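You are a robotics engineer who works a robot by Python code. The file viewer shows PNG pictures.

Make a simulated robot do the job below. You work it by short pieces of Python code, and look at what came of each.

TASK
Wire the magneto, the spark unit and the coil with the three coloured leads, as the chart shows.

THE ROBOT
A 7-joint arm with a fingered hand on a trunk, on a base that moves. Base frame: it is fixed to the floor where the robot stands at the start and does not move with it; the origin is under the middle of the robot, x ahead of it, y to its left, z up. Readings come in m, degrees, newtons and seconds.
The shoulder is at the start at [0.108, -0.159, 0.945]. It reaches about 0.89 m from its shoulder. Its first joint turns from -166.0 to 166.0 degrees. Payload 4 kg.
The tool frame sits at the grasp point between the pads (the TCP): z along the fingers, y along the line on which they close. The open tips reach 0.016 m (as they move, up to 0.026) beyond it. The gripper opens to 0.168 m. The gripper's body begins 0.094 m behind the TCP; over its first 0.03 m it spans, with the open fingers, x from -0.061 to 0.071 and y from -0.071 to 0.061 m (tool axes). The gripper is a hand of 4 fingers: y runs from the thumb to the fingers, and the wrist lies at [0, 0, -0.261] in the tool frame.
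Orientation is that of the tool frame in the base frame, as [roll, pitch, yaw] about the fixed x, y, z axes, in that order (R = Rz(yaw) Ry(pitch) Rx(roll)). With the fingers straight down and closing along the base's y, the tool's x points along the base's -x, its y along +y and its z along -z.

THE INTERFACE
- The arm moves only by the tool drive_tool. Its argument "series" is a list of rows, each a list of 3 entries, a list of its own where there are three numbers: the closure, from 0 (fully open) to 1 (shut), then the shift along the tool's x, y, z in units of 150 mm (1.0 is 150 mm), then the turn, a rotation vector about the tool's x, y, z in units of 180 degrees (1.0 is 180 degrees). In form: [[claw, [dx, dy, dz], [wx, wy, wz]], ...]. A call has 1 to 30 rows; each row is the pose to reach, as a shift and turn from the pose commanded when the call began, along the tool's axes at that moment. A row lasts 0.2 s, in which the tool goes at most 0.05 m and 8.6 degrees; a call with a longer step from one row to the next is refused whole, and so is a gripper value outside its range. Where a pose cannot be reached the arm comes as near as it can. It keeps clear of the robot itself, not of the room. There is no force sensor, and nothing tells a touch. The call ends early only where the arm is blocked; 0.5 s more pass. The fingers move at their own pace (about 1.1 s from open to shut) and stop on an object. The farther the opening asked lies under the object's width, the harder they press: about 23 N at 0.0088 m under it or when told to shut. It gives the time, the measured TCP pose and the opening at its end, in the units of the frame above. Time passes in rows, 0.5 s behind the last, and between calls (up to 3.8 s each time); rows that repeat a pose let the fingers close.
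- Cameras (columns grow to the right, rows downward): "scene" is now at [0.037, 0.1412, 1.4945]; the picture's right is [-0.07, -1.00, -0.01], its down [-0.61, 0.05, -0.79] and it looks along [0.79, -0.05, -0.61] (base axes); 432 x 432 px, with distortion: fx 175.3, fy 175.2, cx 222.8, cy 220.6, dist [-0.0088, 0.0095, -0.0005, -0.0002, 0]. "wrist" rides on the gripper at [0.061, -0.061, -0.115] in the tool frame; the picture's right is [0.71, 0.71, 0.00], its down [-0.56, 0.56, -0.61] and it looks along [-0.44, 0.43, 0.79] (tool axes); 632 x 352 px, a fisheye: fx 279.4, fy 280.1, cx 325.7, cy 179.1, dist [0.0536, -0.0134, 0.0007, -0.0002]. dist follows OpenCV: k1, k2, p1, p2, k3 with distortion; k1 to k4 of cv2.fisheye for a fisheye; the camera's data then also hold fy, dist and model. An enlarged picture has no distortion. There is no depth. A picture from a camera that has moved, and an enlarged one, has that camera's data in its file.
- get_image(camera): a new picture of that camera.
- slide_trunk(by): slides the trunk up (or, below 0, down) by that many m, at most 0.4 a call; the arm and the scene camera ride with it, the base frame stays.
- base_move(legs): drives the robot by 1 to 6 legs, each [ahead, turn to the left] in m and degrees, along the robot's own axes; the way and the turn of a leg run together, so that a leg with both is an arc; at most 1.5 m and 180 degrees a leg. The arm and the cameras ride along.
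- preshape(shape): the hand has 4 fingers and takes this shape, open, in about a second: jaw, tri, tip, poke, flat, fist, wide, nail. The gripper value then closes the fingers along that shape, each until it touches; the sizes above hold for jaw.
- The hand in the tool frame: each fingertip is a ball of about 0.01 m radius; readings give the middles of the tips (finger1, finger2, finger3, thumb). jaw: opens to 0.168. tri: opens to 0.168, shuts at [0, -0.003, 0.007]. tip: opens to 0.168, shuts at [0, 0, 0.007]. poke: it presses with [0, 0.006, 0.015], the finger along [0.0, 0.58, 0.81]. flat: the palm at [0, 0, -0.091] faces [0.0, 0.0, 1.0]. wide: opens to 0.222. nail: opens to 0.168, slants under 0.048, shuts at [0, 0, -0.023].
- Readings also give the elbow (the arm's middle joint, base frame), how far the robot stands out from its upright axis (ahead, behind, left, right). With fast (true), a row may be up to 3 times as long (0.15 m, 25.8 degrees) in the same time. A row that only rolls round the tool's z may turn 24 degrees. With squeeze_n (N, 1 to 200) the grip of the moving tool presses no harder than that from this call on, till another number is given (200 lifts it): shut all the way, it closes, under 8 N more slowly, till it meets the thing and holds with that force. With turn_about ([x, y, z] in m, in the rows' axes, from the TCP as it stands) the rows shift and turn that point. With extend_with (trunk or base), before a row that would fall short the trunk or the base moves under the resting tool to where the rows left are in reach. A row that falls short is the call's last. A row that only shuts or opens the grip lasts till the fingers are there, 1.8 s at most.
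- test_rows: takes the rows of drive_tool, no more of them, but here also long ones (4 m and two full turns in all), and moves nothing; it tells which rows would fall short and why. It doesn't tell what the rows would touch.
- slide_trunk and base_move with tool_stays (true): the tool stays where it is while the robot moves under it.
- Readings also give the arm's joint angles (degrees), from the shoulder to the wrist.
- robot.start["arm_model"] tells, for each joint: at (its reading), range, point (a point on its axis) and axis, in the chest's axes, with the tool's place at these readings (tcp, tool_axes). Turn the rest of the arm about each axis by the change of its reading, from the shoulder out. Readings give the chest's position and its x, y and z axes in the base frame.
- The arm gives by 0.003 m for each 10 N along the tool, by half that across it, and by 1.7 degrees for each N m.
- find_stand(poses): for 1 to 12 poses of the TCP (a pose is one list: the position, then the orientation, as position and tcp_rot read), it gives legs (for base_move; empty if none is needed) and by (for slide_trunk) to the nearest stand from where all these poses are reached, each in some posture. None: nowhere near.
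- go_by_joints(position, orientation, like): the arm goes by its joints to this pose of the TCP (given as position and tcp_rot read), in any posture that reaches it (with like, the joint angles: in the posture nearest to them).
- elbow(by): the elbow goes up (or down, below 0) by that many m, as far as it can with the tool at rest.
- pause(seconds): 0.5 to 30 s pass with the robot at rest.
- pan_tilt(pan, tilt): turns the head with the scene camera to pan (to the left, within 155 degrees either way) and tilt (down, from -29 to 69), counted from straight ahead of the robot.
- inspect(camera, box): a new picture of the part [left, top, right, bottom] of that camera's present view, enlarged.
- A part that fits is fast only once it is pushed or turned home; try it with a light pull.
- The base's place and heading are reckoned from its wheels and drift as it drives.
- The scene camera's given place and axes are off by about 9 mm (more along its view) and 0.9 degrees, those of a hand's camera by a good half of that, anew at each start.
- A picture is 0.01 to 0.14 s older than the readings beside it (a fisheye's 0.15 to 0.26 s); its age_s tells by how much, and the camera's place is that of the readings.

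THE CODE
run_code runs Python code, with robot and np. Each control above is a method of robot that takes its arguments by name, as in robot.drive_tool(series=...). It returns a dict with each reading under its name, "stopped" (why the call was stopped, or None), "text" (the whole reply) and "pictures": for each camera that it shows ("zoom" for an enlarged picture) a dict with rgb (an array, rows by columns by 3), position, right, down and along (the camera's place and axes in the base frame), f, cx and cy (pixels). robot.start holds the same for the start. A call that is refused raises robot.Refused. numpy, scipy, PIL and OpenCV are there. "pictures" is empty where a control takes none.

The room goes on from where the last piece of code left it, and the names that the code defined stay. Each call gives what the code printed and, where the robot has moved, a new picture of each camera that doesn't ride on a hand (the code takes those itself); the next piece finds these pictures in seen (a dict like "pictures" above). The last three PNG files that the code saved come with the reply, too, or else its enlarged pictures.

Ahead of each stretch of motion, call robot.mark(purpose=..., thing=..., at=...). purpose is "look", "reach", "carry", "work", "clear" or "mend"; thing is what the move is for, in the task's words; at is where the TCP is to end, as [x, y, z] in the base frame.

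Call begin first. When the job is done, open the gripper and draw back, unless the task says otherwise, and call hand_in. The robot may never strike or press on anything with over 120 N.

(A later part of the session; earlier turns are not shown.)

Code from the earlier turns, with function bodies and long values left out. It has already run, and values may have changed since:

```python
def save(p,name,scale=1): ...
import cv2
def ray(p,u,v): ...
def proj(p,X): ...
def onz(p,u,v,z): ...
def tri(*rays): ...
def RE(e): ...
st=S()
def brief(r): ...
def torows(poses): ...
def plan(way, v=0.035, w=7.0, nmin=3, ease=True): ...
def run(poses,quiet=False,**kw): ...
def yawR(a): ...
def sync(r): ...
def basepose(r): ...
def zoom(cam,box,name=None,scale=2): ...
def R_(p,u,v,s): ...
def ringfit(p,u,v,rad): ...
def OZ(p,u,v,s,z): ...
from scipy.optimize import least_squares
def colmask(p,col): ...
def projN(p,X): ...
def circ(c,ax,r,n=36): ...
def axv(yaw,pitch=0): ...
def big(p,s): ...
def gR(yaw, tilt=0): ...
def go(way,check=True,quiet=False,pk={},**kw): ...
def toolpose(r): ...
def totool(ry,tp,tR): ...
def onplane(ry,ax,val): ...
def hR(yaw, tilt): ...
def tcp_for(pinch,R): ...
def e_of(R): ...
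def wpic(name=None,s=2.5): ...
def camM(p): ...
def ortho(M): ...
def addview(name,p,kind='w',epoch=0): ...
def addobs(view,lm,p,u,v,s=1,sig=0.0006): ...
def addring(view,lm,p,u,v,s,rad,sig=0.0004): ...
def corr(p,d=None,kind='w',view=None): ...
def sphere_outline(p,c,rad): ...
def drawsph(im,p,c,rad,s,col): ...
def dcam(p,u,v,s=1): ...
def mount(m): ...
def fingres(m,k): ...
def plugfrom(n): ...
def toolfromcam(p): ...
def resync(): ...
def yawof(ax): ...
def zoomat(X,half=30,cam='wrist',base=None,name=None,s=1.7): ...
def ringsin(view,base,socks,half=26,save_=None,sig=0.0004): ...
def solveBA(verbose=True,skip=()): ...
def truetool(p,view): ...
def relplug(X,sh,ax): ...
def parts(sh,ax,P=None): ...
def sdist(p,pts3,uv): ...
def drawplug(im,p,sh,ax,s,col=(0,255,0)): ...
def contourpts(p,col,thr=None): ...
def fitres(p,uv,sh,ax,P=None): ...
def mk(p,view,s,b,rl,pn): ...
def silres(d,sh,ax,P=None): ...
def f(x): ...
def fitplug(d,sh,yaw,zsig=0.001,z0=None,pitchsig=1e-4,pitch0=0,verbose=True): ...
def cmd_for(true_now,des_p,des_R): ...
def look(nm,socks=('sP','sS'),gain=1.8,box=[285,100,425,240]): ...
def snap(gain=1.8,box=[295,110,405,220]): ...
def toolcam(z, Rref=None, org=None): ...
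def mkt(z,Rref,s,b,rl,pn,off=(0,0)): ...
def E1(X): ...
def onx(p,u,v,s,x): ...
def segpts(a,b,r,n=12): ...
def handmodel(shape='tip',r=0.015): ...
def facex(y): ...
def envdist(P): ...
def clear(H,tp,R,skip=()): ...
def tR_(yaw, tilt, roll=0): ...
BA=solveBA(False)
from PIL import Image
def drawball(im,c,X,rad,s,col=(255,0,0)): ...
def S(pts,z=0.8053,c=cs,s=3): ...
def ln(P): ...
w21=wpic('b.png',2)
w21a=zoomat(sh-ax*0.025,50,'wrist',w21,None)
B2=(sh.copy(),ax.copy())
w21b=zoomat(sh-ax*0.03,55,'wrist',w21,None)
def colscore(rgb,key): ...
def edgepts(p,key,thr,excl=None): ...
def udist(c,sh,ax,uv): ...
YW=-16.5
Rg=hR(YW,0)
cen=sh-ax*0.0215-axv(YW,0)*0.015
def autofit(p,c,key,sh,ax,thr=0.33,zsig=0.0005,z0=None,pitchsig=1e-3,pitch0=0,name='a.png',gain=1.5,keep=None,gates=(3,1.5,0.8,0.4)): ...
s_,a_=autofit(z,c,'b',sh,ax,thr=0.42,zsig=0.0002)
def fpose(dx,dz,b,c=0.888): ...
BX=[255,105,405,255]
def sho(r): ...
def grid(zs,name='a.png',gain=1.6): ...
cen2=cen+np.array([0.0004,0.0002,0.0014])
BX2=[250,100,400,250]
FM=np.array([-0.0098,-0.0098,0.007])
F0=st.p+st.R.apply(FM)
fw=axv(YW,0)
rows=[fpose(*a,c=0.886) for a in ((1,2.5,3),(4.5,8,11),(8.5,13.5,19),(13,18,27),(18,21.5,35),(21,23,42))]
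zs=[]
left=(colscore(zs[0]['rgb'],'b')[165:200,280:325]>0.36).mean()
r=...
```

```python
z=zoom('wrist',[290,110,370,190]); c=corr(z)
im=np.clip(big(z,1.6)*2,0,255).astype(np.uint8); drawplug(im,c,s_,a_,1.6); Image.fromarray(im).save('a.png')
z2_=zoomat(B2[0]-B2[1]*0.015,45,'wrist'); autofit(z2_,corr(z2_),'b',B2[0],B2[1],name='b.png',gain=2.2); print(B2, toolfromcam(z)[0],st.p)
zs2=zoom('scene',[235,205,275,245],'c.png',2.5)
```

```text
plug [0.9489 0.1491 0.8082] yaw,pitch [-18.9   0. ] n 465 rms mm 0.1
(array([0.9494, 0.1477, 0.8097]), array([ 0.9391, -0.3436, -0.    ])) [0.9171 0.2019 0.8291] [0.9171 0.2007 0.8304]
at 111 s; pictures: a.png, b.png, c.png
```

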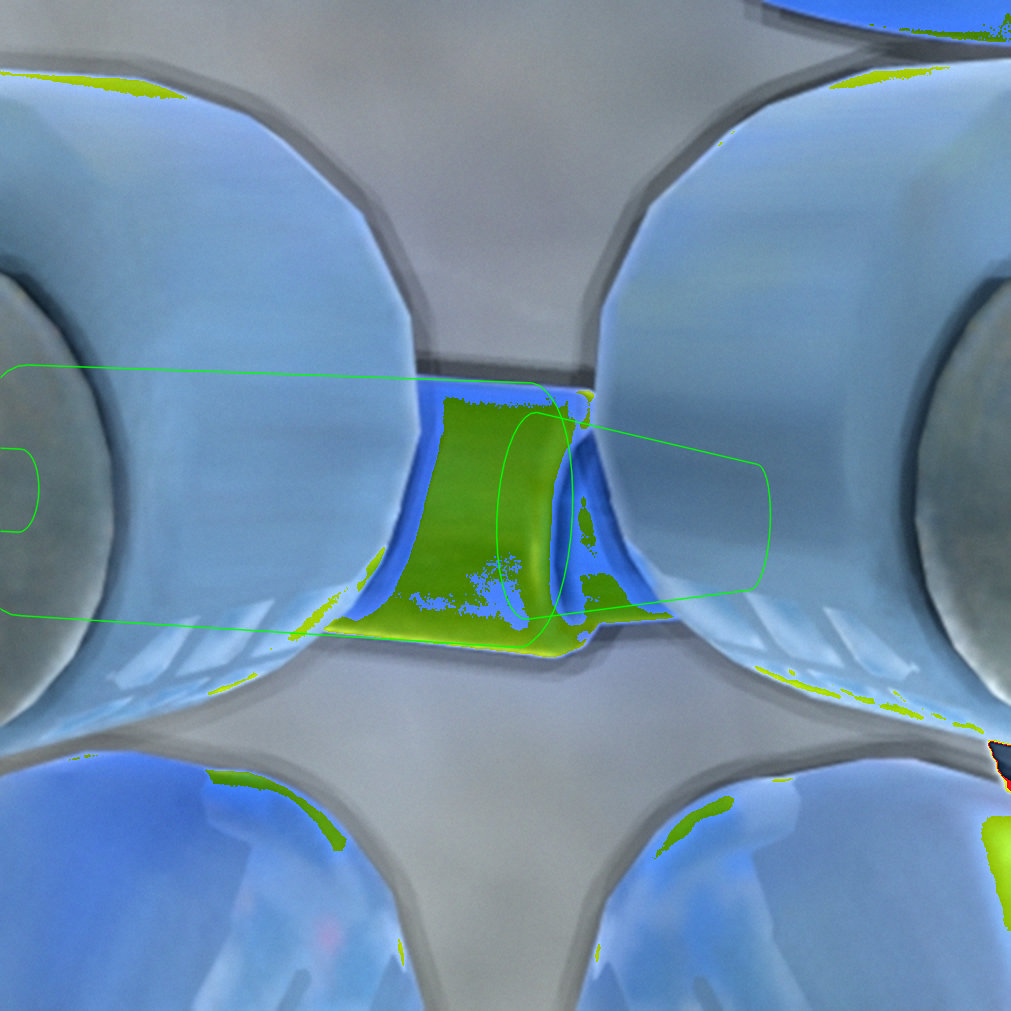

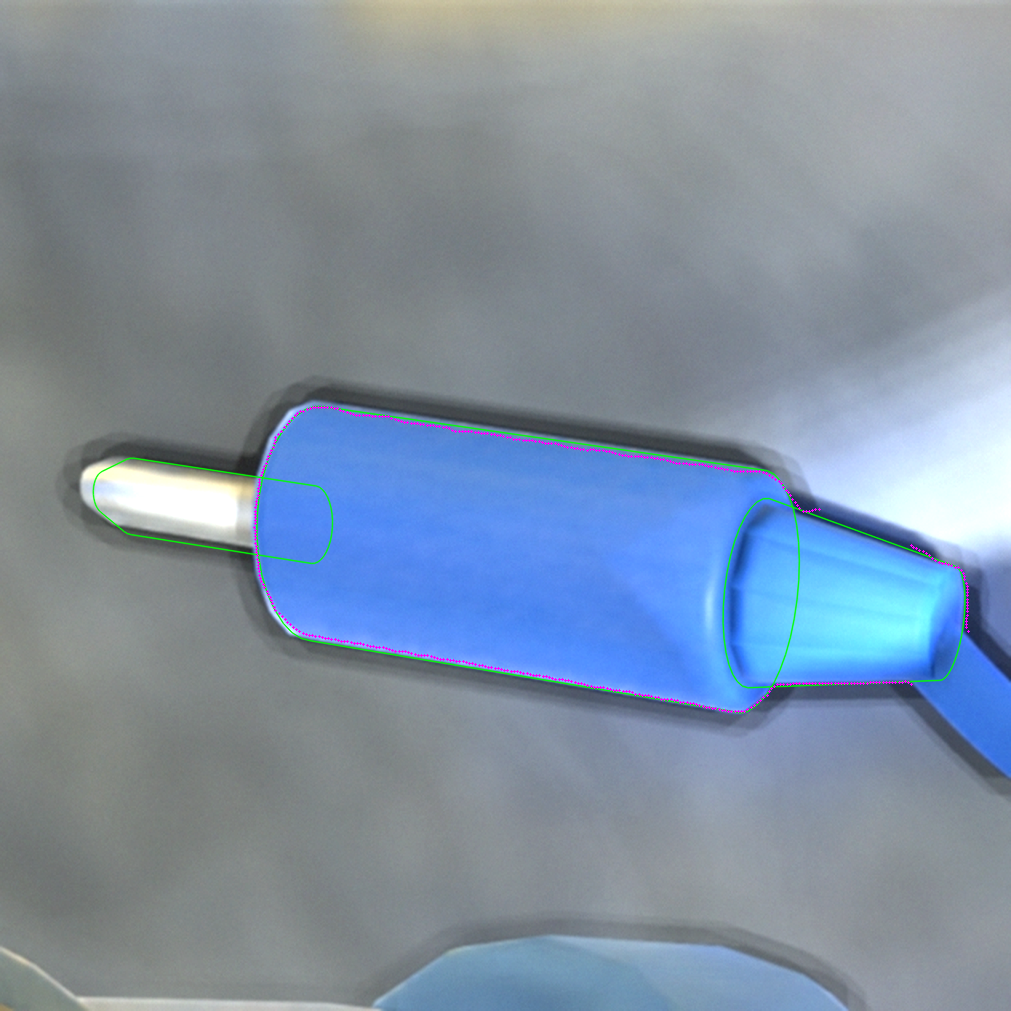

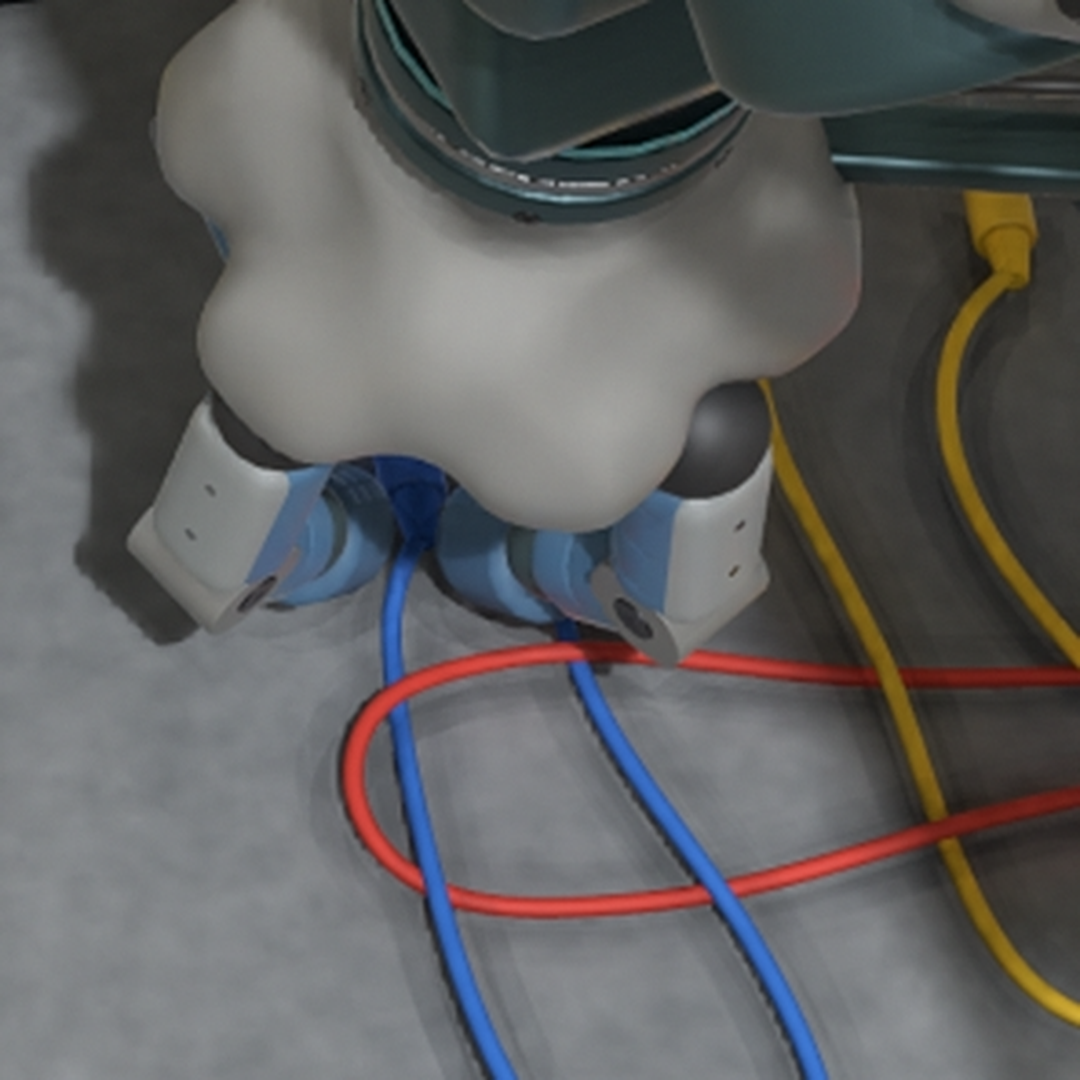

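```python
sh=np.array([0.9448,0.1946,0.8094]); ax=axv(-10.5,0)
YW=-11; TB=40; Rg=hR(YW,TB); cc=0.81
def rear(rad): return np.array([rad/2,rad/2,0.007])
rad=0.010+0.084*(1-cc)
P0=sh-ax*0.023; P0[2]=0.8140
tp=P0-Rg.apply(rear(rad))
robot.mark(purpose='reach',thing='blue lead plug',at=list(tp))
r=go([(tp+[-0.004,0.001,0.006],hR(YW-1,TB-6),cc),(tp+[0,0,0.0005],Rg,cc)],pk=dict(v=0.008,w=8),squeeze_n=200)
BX3=[280,90,440,250]; zs=[zoom('wrist',BX3)]; rs=[r]
def info(r):
    R=RE(r['tcp_rot']); T=np.array(r['position'])+R.apply(r['fingertips']); print(r['clock'],'err',((np.array(r['position'])-st.p)*1e3).round(1),'rot',np.degrees((R*st.R.inv()).as_rotvec()).round(1),'w',r['width'],'h',((T[:,2]-BA['zt'])*1e3).round(1),np.round(np.array(r['fingertips'])*1e3,1).tolist())
info(r)
for dz in (0.0055,0.006):
    r=run([(st.p-[0,0,dz/2],st.R,cc),(st.p-[0,0,dz],st.R,cc)],quiet=True); info(r); zs.append(zoom('wrist',BX3)); rs.append(r)
grid(zs,gain=1.6)
```

```text
t 112.9 pos [0.9317, 0.1971, 0.8322] rot [-149.6, 26.9, -138.5] w 0.0296 stopped None
  q [61.5, -98.7, 24.5, 121.5, 22.3, 0.1, -105.6] elbow [0.5863, 0.1728, 1.246] base [0.3505, 0.2887, -11.9] trunk [-0.508, 0.082]
  tips [[0.0251, -0.0005, 0.0068], [-0.0004, 0.0248, 0.0066], [-0.0249, 0.0001, 0.0072], [0.0002, -0.0252, 0.007]]
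  err mm [0.1282 0.1332 0.5384] deg [0.0994 0.267  0.0816]
112.9 err [0.1 0.1 0.5] rot [0.1 0.3 0.1] w 0.0296 h [12.6 12.9 34.6 34.8] [[25.1, -0.5, 6.8], [-0.4, 24.8, 6.6], [-24.9, 0.1, 7.2], [0.2, -25.2, 7.0]]
113.5 err [-0.9 -0.3  2. ] rot [ 0.  -0.1 -0.2] w 0.0302 h [ 9.5  9.3 30.7 30.9] [[23.9, 0.1, 5.9], [0.5, 23.6, 6.1], [-24.9, 0.1, 7.2], [0.2, -25.2, 7.0]]
114.6 err [-1.3 -0.4  6.8] rot [ 0.  -0.2 -0. ] w 0.0302 h [10.4  8.6 29.6 29.8] [[22.9, -0.3, 3.9], [-0.4, 23.7, 5.9], [-24.9, 0.1, 7.2], [0.2, -25.2, 7.0]]
at 115 s; pictures: scene, a.png
```

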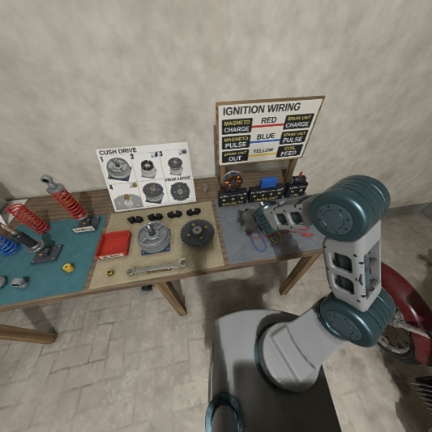

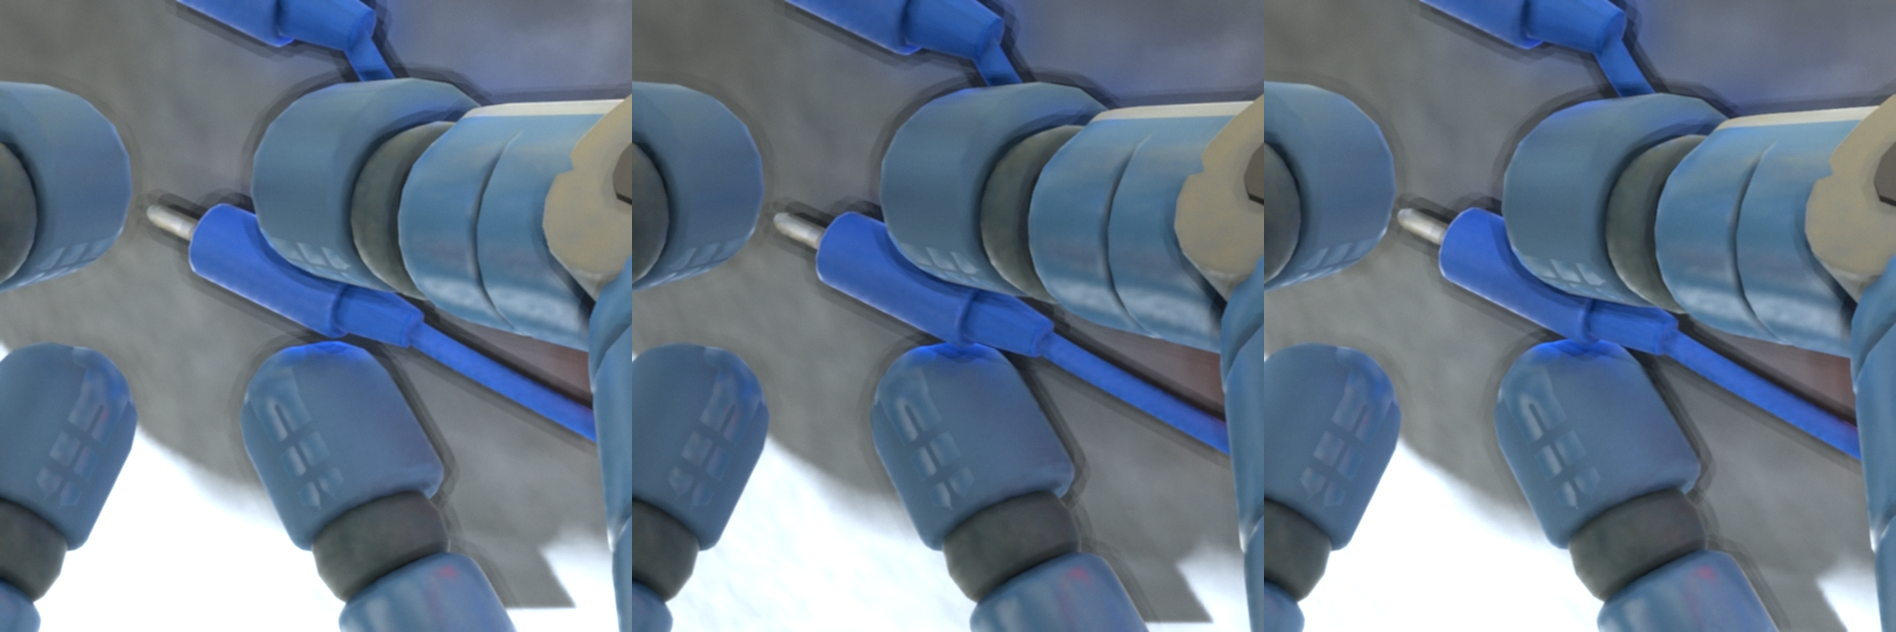

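```python
robot.mark(purpose='reach',thing='blue lead plug',at=list(st.p+[0,0,0.0085]))
r=run([(st.p+[0,0,0.004],st.R,cc),(st.p+[0,0,0.0085],st.R,cc)],quiet=True); info(r)
# light direction from the shadow of finger2's tip in w21b
c=corr(w21b); tt,RR=truetool(w21b,None)
tipX=tt+RR.apply([0,0.0868,0.0095])
im=np.clip(big(w21b,2)*1.5,0,255).astype(np.uint8)
pts=np.array([OZ(c,u,v,2,BA['zt']) for u,v in [(780,769),(850,778),(920,808),(958,855),(964,895),(945,945),(890,995),(810,1030)]])
# fingertip seen in the whole picture
cw=corr(w21); print('tip px',proj(cw,tipX)*2)
def shres(L,X,rad,P):
    L=np.array([L[0],L[1],-1.]); L/=np.linalg.norm(L); d=P-X; return np.linalg.norm(d-np.outer(d@L,L),axis=1)-rad
for tip in ([0,0.0868,0.0095],[0,0.094,0.007],[0,0.080,0.012]):
    X=tt+RR.apply(tip); so=least_squares(lambda L:shres(L,X,0.0102,pts[:6])*1e3,[1.0,-0.6]); print(tip,proj(cw,X)*2,so.x,so.fun.round(2))
save(w21,'b.png',2)
```

```text
115.4 err [-1.  -0.6  2.1] rot [0.2 0.1 0. ] w 0.029 h [10.5 10.8 33.3 33.5] [[25.1, 0.1, 7.2], [0.0, 25.1, 7.0], [-24.9, 0.1, 7.2], [0.2, -25.2, 7.0]]
tip px [835.0039 478.1394]
[0, 0.0868, 0.0095] [835.0039 478.1394] [ 0.7274 -0.4953] [ 0.01  0.11  0.1  -0.19 -0.21  0.31]
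[0, 0.094, 0.007] [846.9751 492.3675] [ 0.7516 -0.6481] [-0.33  0.14  0.35 -0.03 -0.27 -0.01]
[0, 0.08, 0.012] [823.1919 463.9571] [ 0.7037 -0.3304] [ 0.38  0.07 -0.17 -0.33 -0.11  0.64]
at 115 s; pictures: scene, b.png
```

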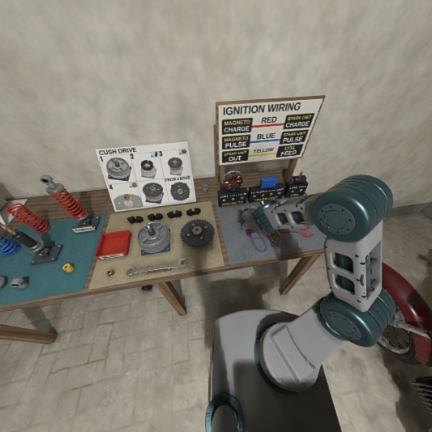

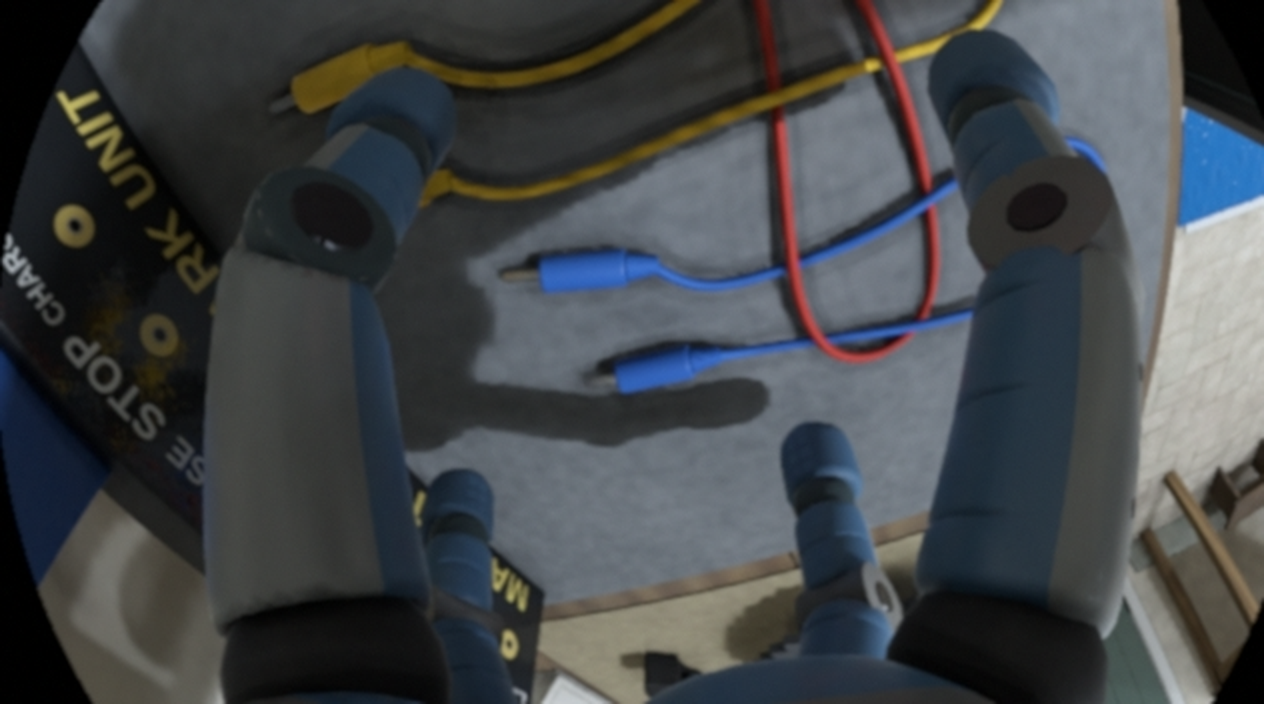

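```python
def shadowim(p,shp,axp,L,s=2):
    c=corr(p); im=np.clip(big(p,s).astype(float)*2.2,0,255).astype(np.uint8)
    for h,col in ((0.0059,(0,255,0)),(0.0042,(255,0,0))):
        zm=shp[2]-h
        for P in parts(shp,axp):
            Q=P.copy(); t=np.maximum(P[:,2]-zm,0); Q[:,0]+=L[0]*t; Q[:,1]+=L[1]*t; Q[:,2]=zm
            uv=(projN(c,Q)+.5)*s-.5; cv2.polylines(im,[cv2.convexHull((uv*16).astype(np.int32))],True,col,1,cv2.LINE_AA,4)
    return im
sa,aa=autofit(w21a,corr(w21a),'b',*B2,name=None); sb,ab=autofit(w21b,corr(w21b),'b',np.array([0.9466,0.194,0.8104]),axv(-9.2,0),name=None)
Image.fromarray(np.vstack([shadowim(w21a,sa,aa,(0.70,-0.30))[400:850],shadowim(w21b,sb,ab,(0.70,-0.30))[480:930]])).save('a.png')
```

```text
plug [0.9498 0.1483 0.8088] yaw,pitch [-19.7  -0. ] n 400 rms mm 0.07
plug [0.9468 0.1944 0.8098] yaw,pitch [-9.2 -0. ] n 336 rms mm 0.07
at 115 s; pictures: a.png
```

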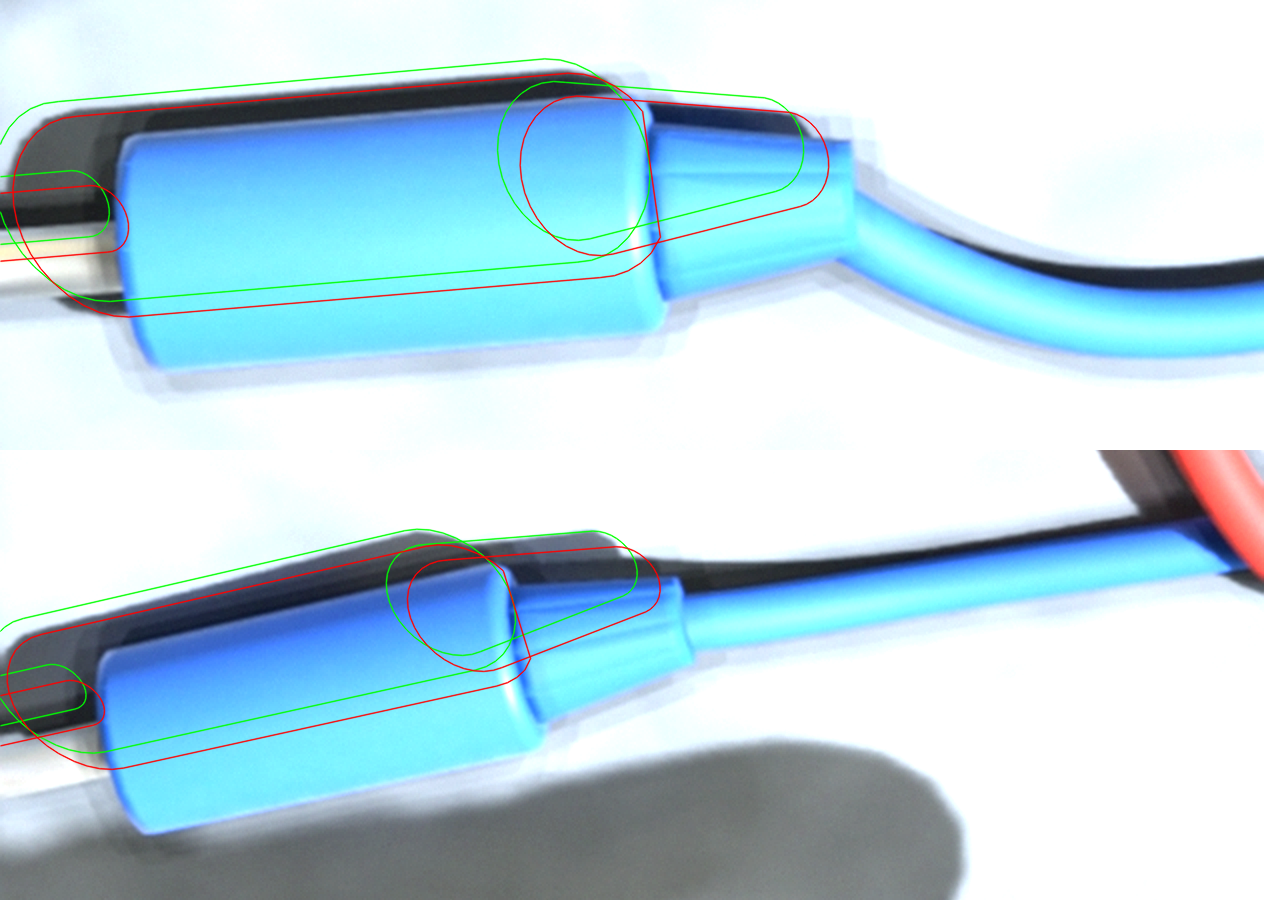

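```python
robot.mark(purpose='reach',thing='blue lead plug',at=list(st.p-[0,0,0.005]))
zs=[zoom('wrist',BX3)]
p0=st.p.copy()
r=run([(p0-[0,0,d],st.R,1.0) for d in (0.0012,0.0025,0.0038,0.005)],quiet=True,squeeze_n=4); info(r); zs.append(zoom('wrist',BX3))
r=robot.pause(seconds=0.7); info(r); zs.append(zoom('wrist',BX3))
grid(zs,gain=1.6)
```

```text
116.7 err [-2.2 -0.9  4. ] rot [ 0.   0.1 -0. ] w 0.0001 h [ 9.9 10.1 23.8 22.6] [[16.8, 0.1, 9.0], [-0.5, 15.8, 9.7], [-12.1, 0.4, 7.8], [0.1, -9.4, 7.9]]
117.6 err [-2.2 -0.9  3.8] rot [ 0.   0.1 -0. ] w 0.0001 h [ 9.7 10.6 23.3 21.6] [[16.1, 0.6, 9.1], [-0.3, 14.7, 9.3], [-11.5, 0.1, 8.0], [0.2, -8.5, 8.3]]
at 118 s; pictures: scene, a.png
```

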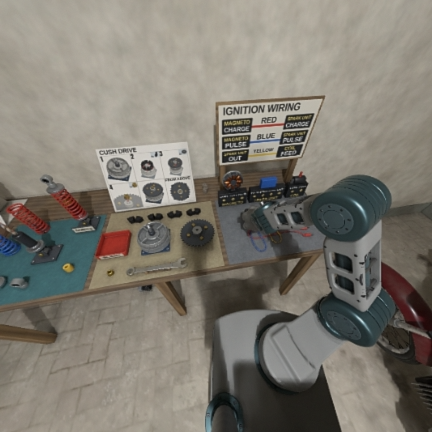

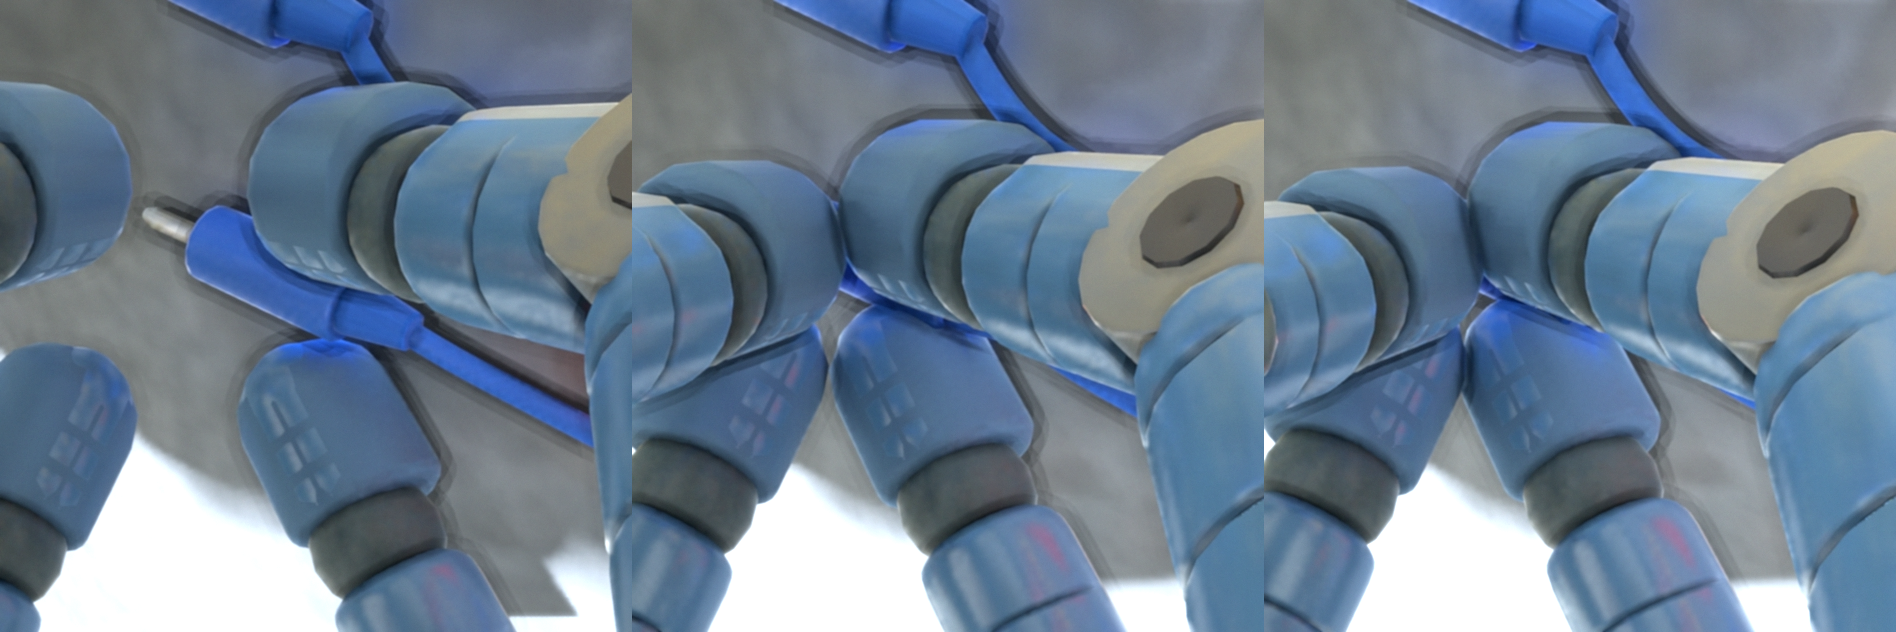

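```python
Pn=st.p+st.R.apply(rear(0.0185)); Pn[2]=BA['zt']; print(relplug(Pn,sh,ax))
def lp(rad,h,c,ds=0.0): return (Pn+np.array([0,0,h*1e-3])+axv(YW,0)*ds*1e-3-st.R.apply(rear(rad*1e-3)),st.R,c)
robot.mark(purpose='mend',thing='blue lead plug',at=list(lp(18.3,9,0)[0]))
r=run([lp(19,8.5,0.86,-1),lp(21.3,9.3,0.86,-1.5)],quiet=True,squeeze_n=4); info(r); zs=[zoom('wrist',BX3)]
r=run([lp(20,9.0,0.89,-1.5),lp(18.3,8.9,0.918,-1.5)],quiet=True); info(r); zs.append(zoom('wrist',BX3))
robot.mark(purpose='carry',thing='blue lead plug',at=list(lp(18.3,17,0)[0]))
r=run([lp(18.3,h,0.918,-1.5) for h in (10,12,14.5,17)],quiet=True); info(r); zs.append(zoom('wrist',BX3))
grid(zs,gain=1.6); zoom('scene',[232,200,272,240],'b.png',2.5)
```

```text
[18.9593 -0.0353 -6.1413]
118.4 err [-0.5 -1.  -0. ] rot [ 0.2  0.2 -0. ] w 0.0226 h [10.6 10.4 28.1 28.3] [[21.0, 0.0, 5.5], [0.3, 21.3, 5.5], [-21.2, 0.2, 7.5], [0.3, -21.4, 7.2]]
119.5 err [-0.2 -1.2  0.5] rot [ 0.1  0.1 -0.2] w 0.0198 h [10.7 11.5 25.  26.3] [[18.7, -0.8, 5.5], [-1.2, 18.3, 5.0], [-12.3, 0.3, 4.6], [-0.3, -14.3, 4.4]]
120.8 err [-0.2 -0.9 -1.2] rot [ 0.1  0.1 -0.2] w 0.0197 h [17.1 17.9 31.4 32.7] [[18.7, -0.8, 5.5], [-1.2, 18.3, 5.0], [-12.3, 0.3, 4.6], [-0.3, -14.3, 4.4]]
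at 121 s; pictures: scene, a.png, b.png
```

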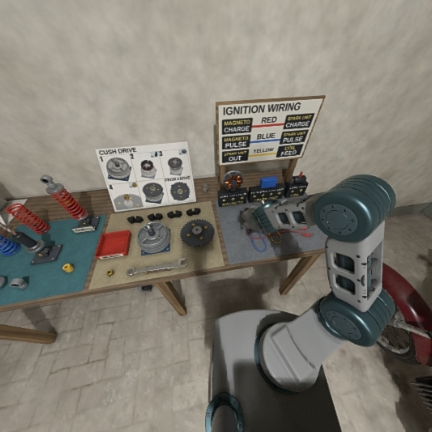

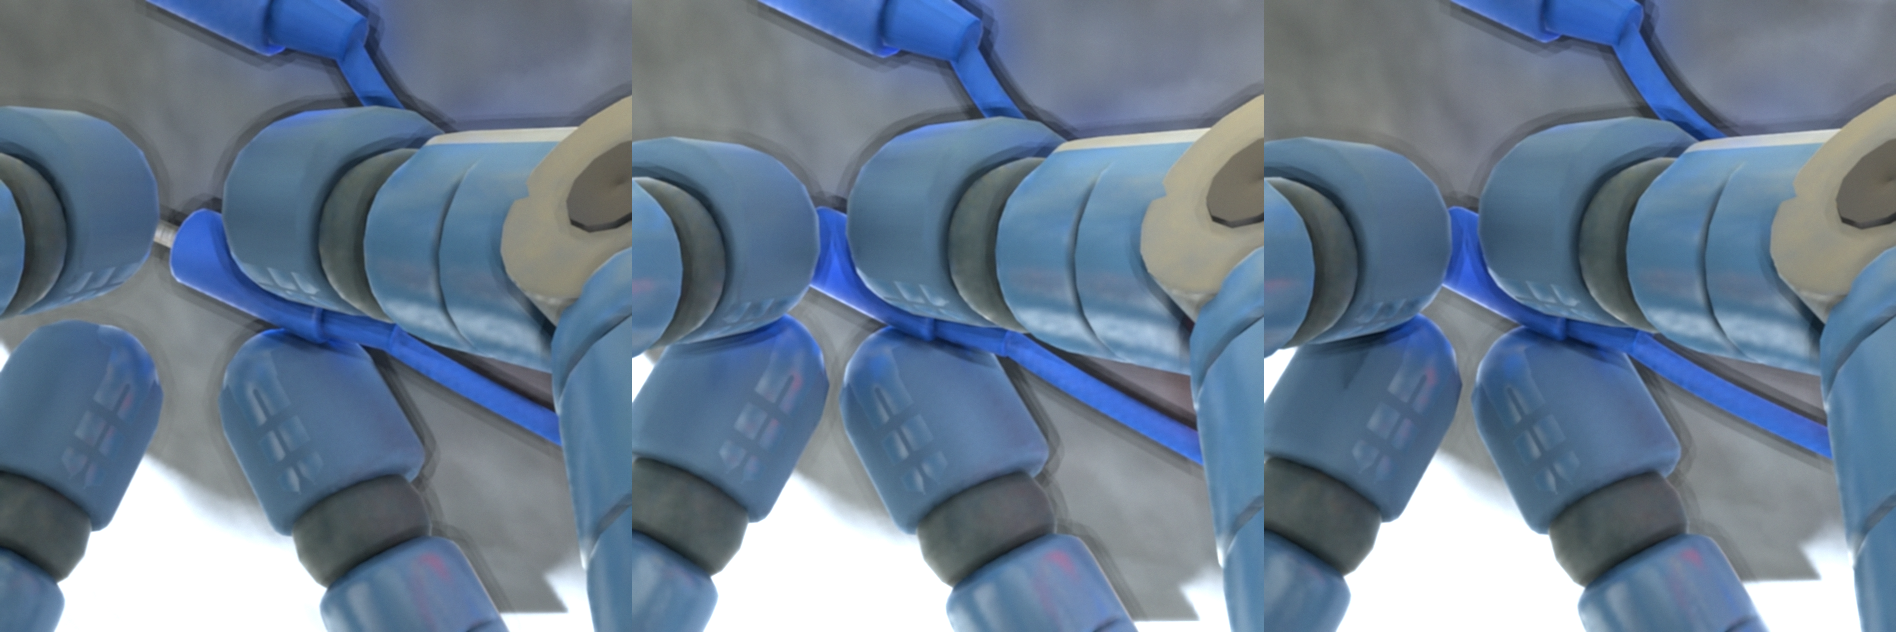

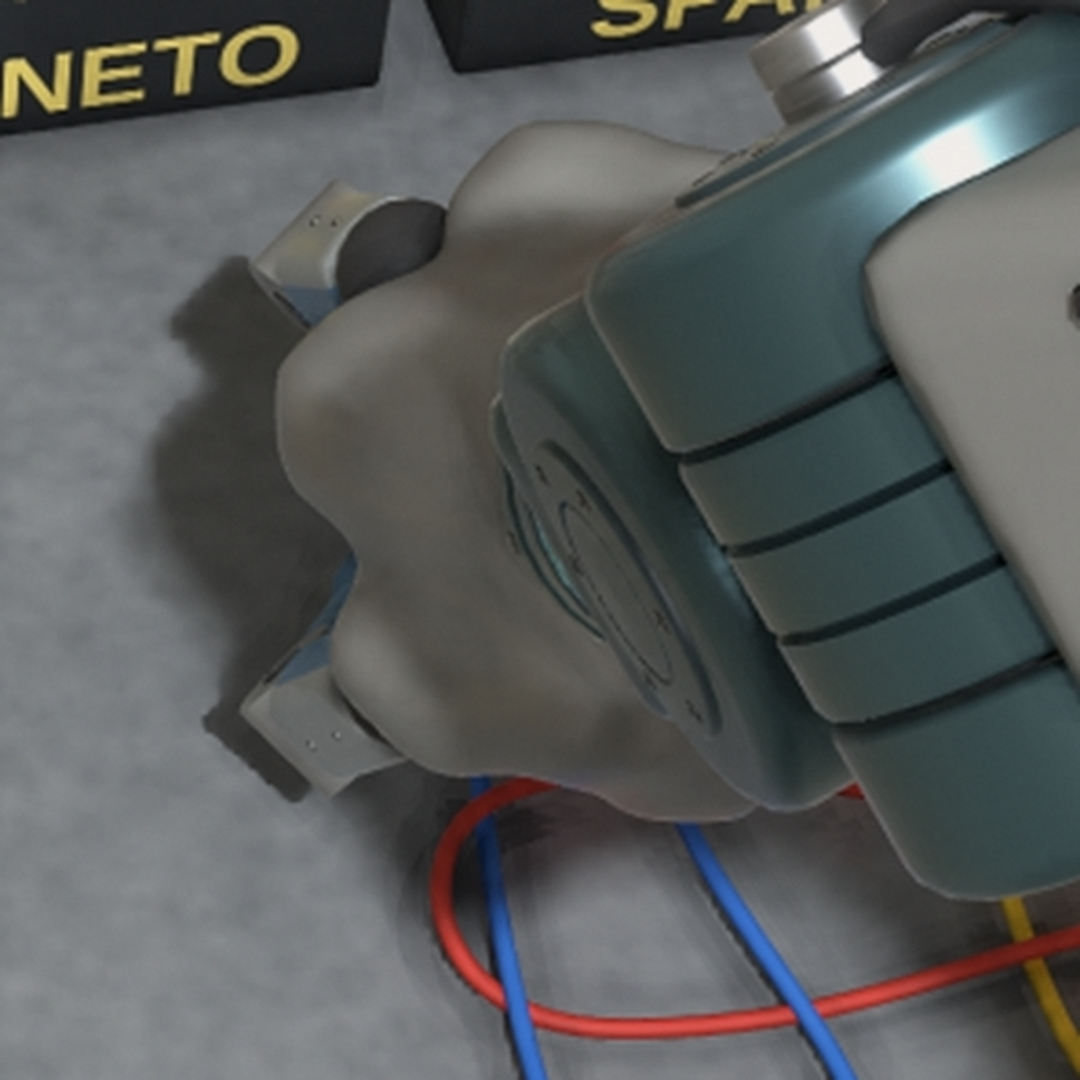

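```python
zs=[zs[-1],zoom('wrist',BX3)]
r=robot.pause(seconds=1.0); info(r); zs.append(zoom('wrist',BX3)); grid(zs)
```

```text
121.8 err [-0.2 -0.9 -1.5] rot [ 0.1  0.1 -0.2] w 0.0197 h [16.8 17.6 31.1 32.4] [[18.7, -0.8, 5.5], [-1.2, 18.3, 5.0], [-12.3, 0.3, 4.6], [-0.3, -14.3, 4.4]]
at 122 s; pictures: scene, a.png
```

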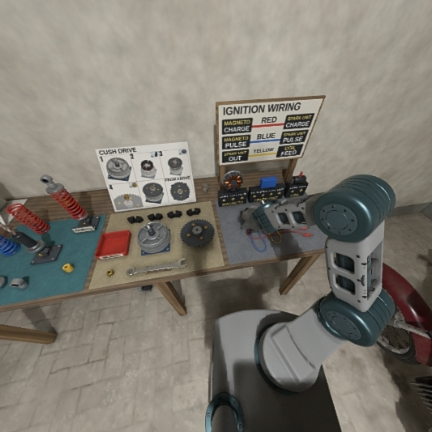

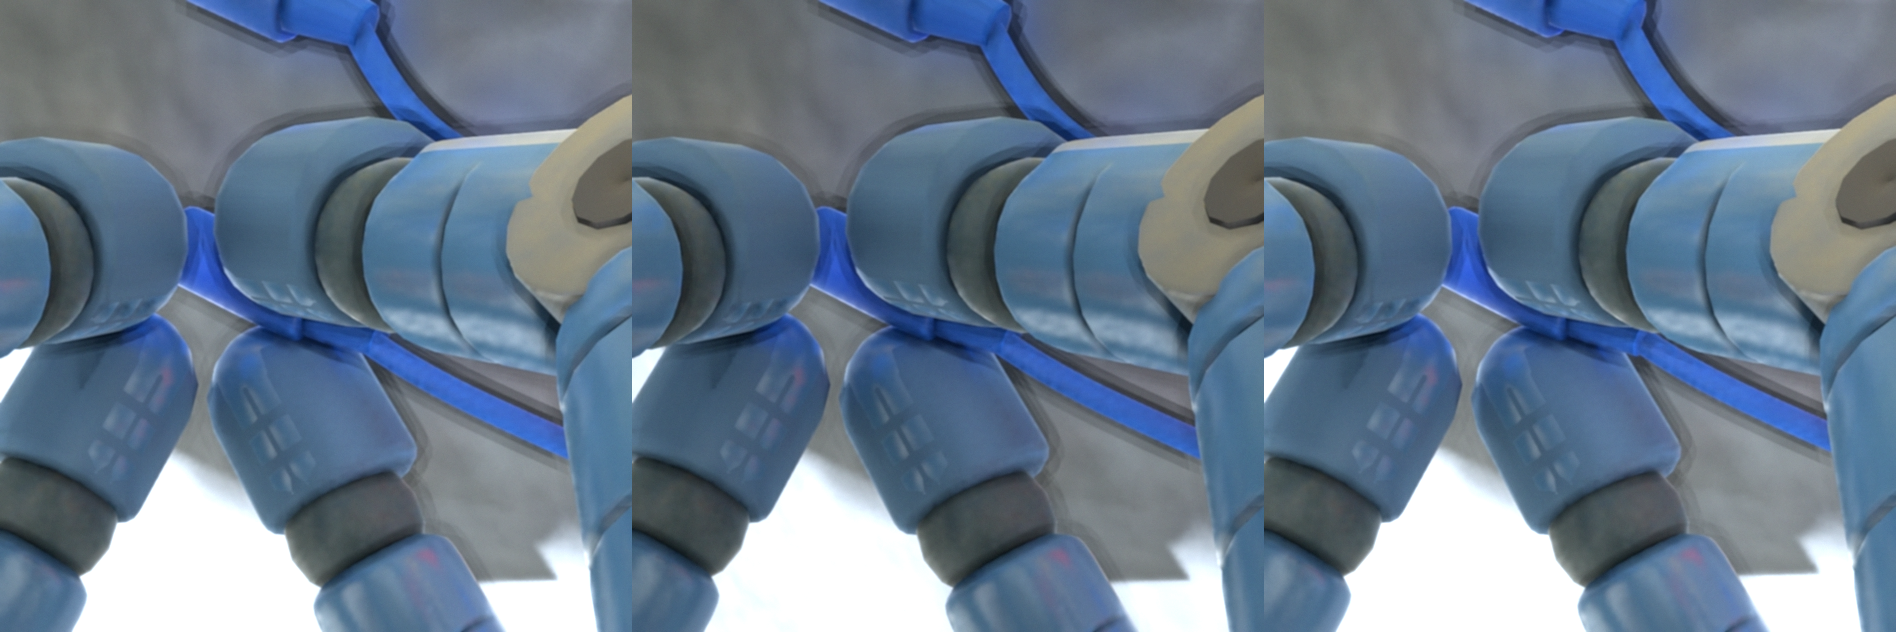

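```python
T,M=mount(BA['w'])
zh=zoom('wrist',[305,125,395,215]); Rref=st.R; ct=toolcam(zh,Rref)
LP=Rref.apply(np.mean(r['fingertips'][:2],axis=0)); print('lower pair',LP)
sh_h=LP+axv(YW,0)*0.0195-[0,0,0.005]; ax_h=axv(YW,0)
im=np.clip(big(zh,2).astype(float)*1.8,0,255).astype(np.uint8); drawplug(im,ct,sh_h,ax_h,2)
for t in r['fingertips']: drawball(im,ct,Rref.apply(t),0.01,2)
Image.fromarray(im).save('a.png')
```

```text
lower pair [-0.006   0.0012 -0.012 ]
at 122 s; pictures: a.png
```

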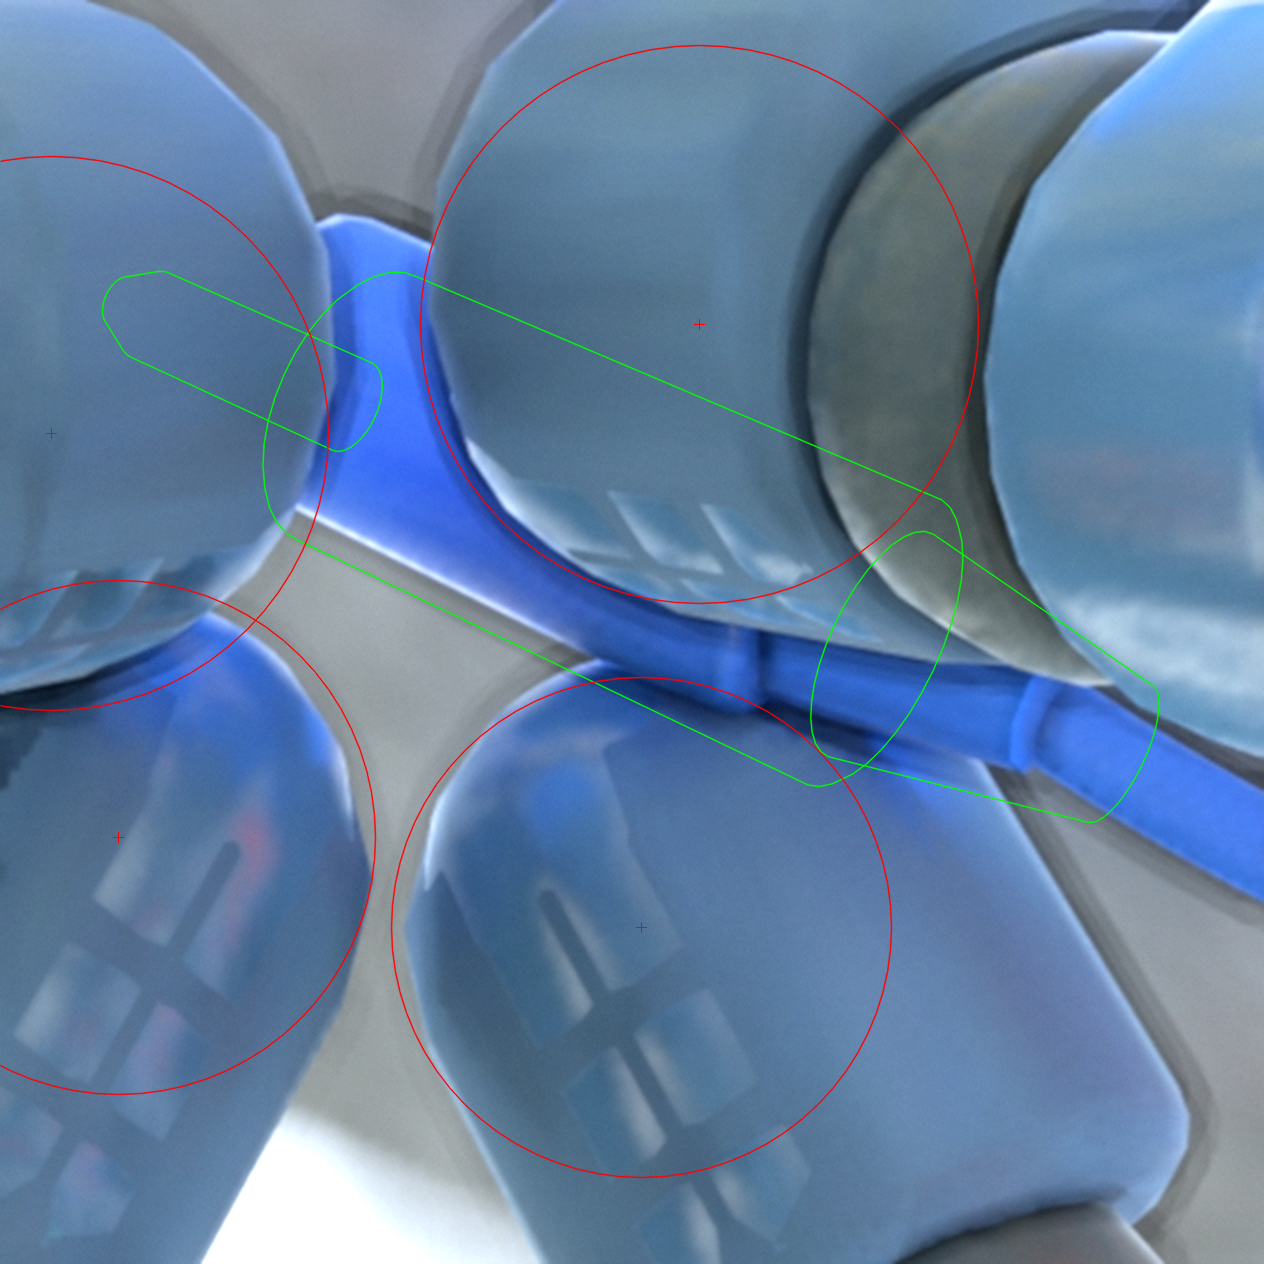

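```python
def fithand(d,LP,yaw,sh0,pitch0=-1,psig=2,lsig=0.0003,verbose=True):
    lat=np.cross([0,0,1],axv(yaw,0))
    def f(x):
        a=axv(np.degrees(x[3]),np.degrees(x[4])); P=x[:3]+a*((LP-x[:3])@a)
        return np.r_[silres(d,x[:3],a),((P-LP)@lat)/lsig,(np.degrees(x[4])-pitch0)/psig]
    so=least_squares(f,np.r_[sh0,np.radians(yaw),np.radians(pitch0)],x_scale=[.001,.001,.001,.03,.03]); x=so.x; a=axv(*np.degrees(x[3:]))
    C=np.linalg.inv(so.jac.T@so.jac); sd=np.sqrt(np.diag(C))
    if verbose: print('sh',(x[:3]*1e3).round(1),'yaw,pitch',np.degrees(x[3:]).round(1),'sd',(sd[:3]*1e3).round(2),np.degrees(sd[3:]).round(1),'rms',round(float(np.std(so.fun)),2),'pinch s,lat,up',relplug(LP,x[:3],a).round(1),'tip',((x[:3]+a*0.0135)*1e3).round(1))
    return x[:3],a
d=mkt(zh,Rref,2.0,[(345,213),(322,224),(390,227),(428,243),(300,512),(400,563),(500,613),(585,655),(738,713),(755,706)],[(780,712),(900,741),(1000,765),(1020,768)],np.zeros((0,2)))
for p0_,ps in ((-1,2),(0,0.01),(-3,0.01),(-1,20)): s1_,a1_=fithand(d,LP,YW,sh_h,p0_,ps)
sh_h,ax_h=fithand(d,LP,YW,sh_h)
im=np.clip(big(zh,2).astype(float)*1.8,0,255).astype(np.uint8); drawplug(im,ct,sh_h,ax_h,2); Image.fromarray(im).save('a.png')
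```

```text
sh [ 15.4  -4.9 -16.7] yaw,pitch [-15.1   4.1] sd [0.35 0.25 0.39] [0.8 1. ] rms 3.02 pinch s,lat,up [21.8  0.3  4.7] tip [ 28.4  -8.4 -15.7]
sh [ 15.7  -4.3 -17.5] yaw,pitch [-12.   0.] sd [0.34 0.19 0.31] [0.2 0. ] rms 3.33 pinch s,lat,up [22.3  0.9  5.5] tip [ 28.9  -7.2 -17.5]
sh [ 17.1  -3.7 -18.7] yaw,pitch [-10.9  -3. ] sd [0.21 0.16 0.26] [0.2 0. ] rms 3.02 pinch s,lat,up [24.   0.5  6.7] tip [ 30.4  -6.3 -19.4]
sh [ 15.3  -5.1 -16.4] yaw,pitch [-16.1   5.5] sd [0.36 0.27 0.42] [1.  1.2] rms 2.96 pinch s,lat,up [21.6  0.1  4.4] tip [ 28.2  -8.8 -15.1]
sh [ 15.4  -4.9 -16.7] yaw,pitch [-15.1   4.1] sd [0.35 0.25 0.39] [0.8 1. ] rms 3.02 pinch s,lat,up [21.8  0.3  4.7] tip [ 28.4  -8.4 -15.7]
at 122 s; pictures: a.png
```

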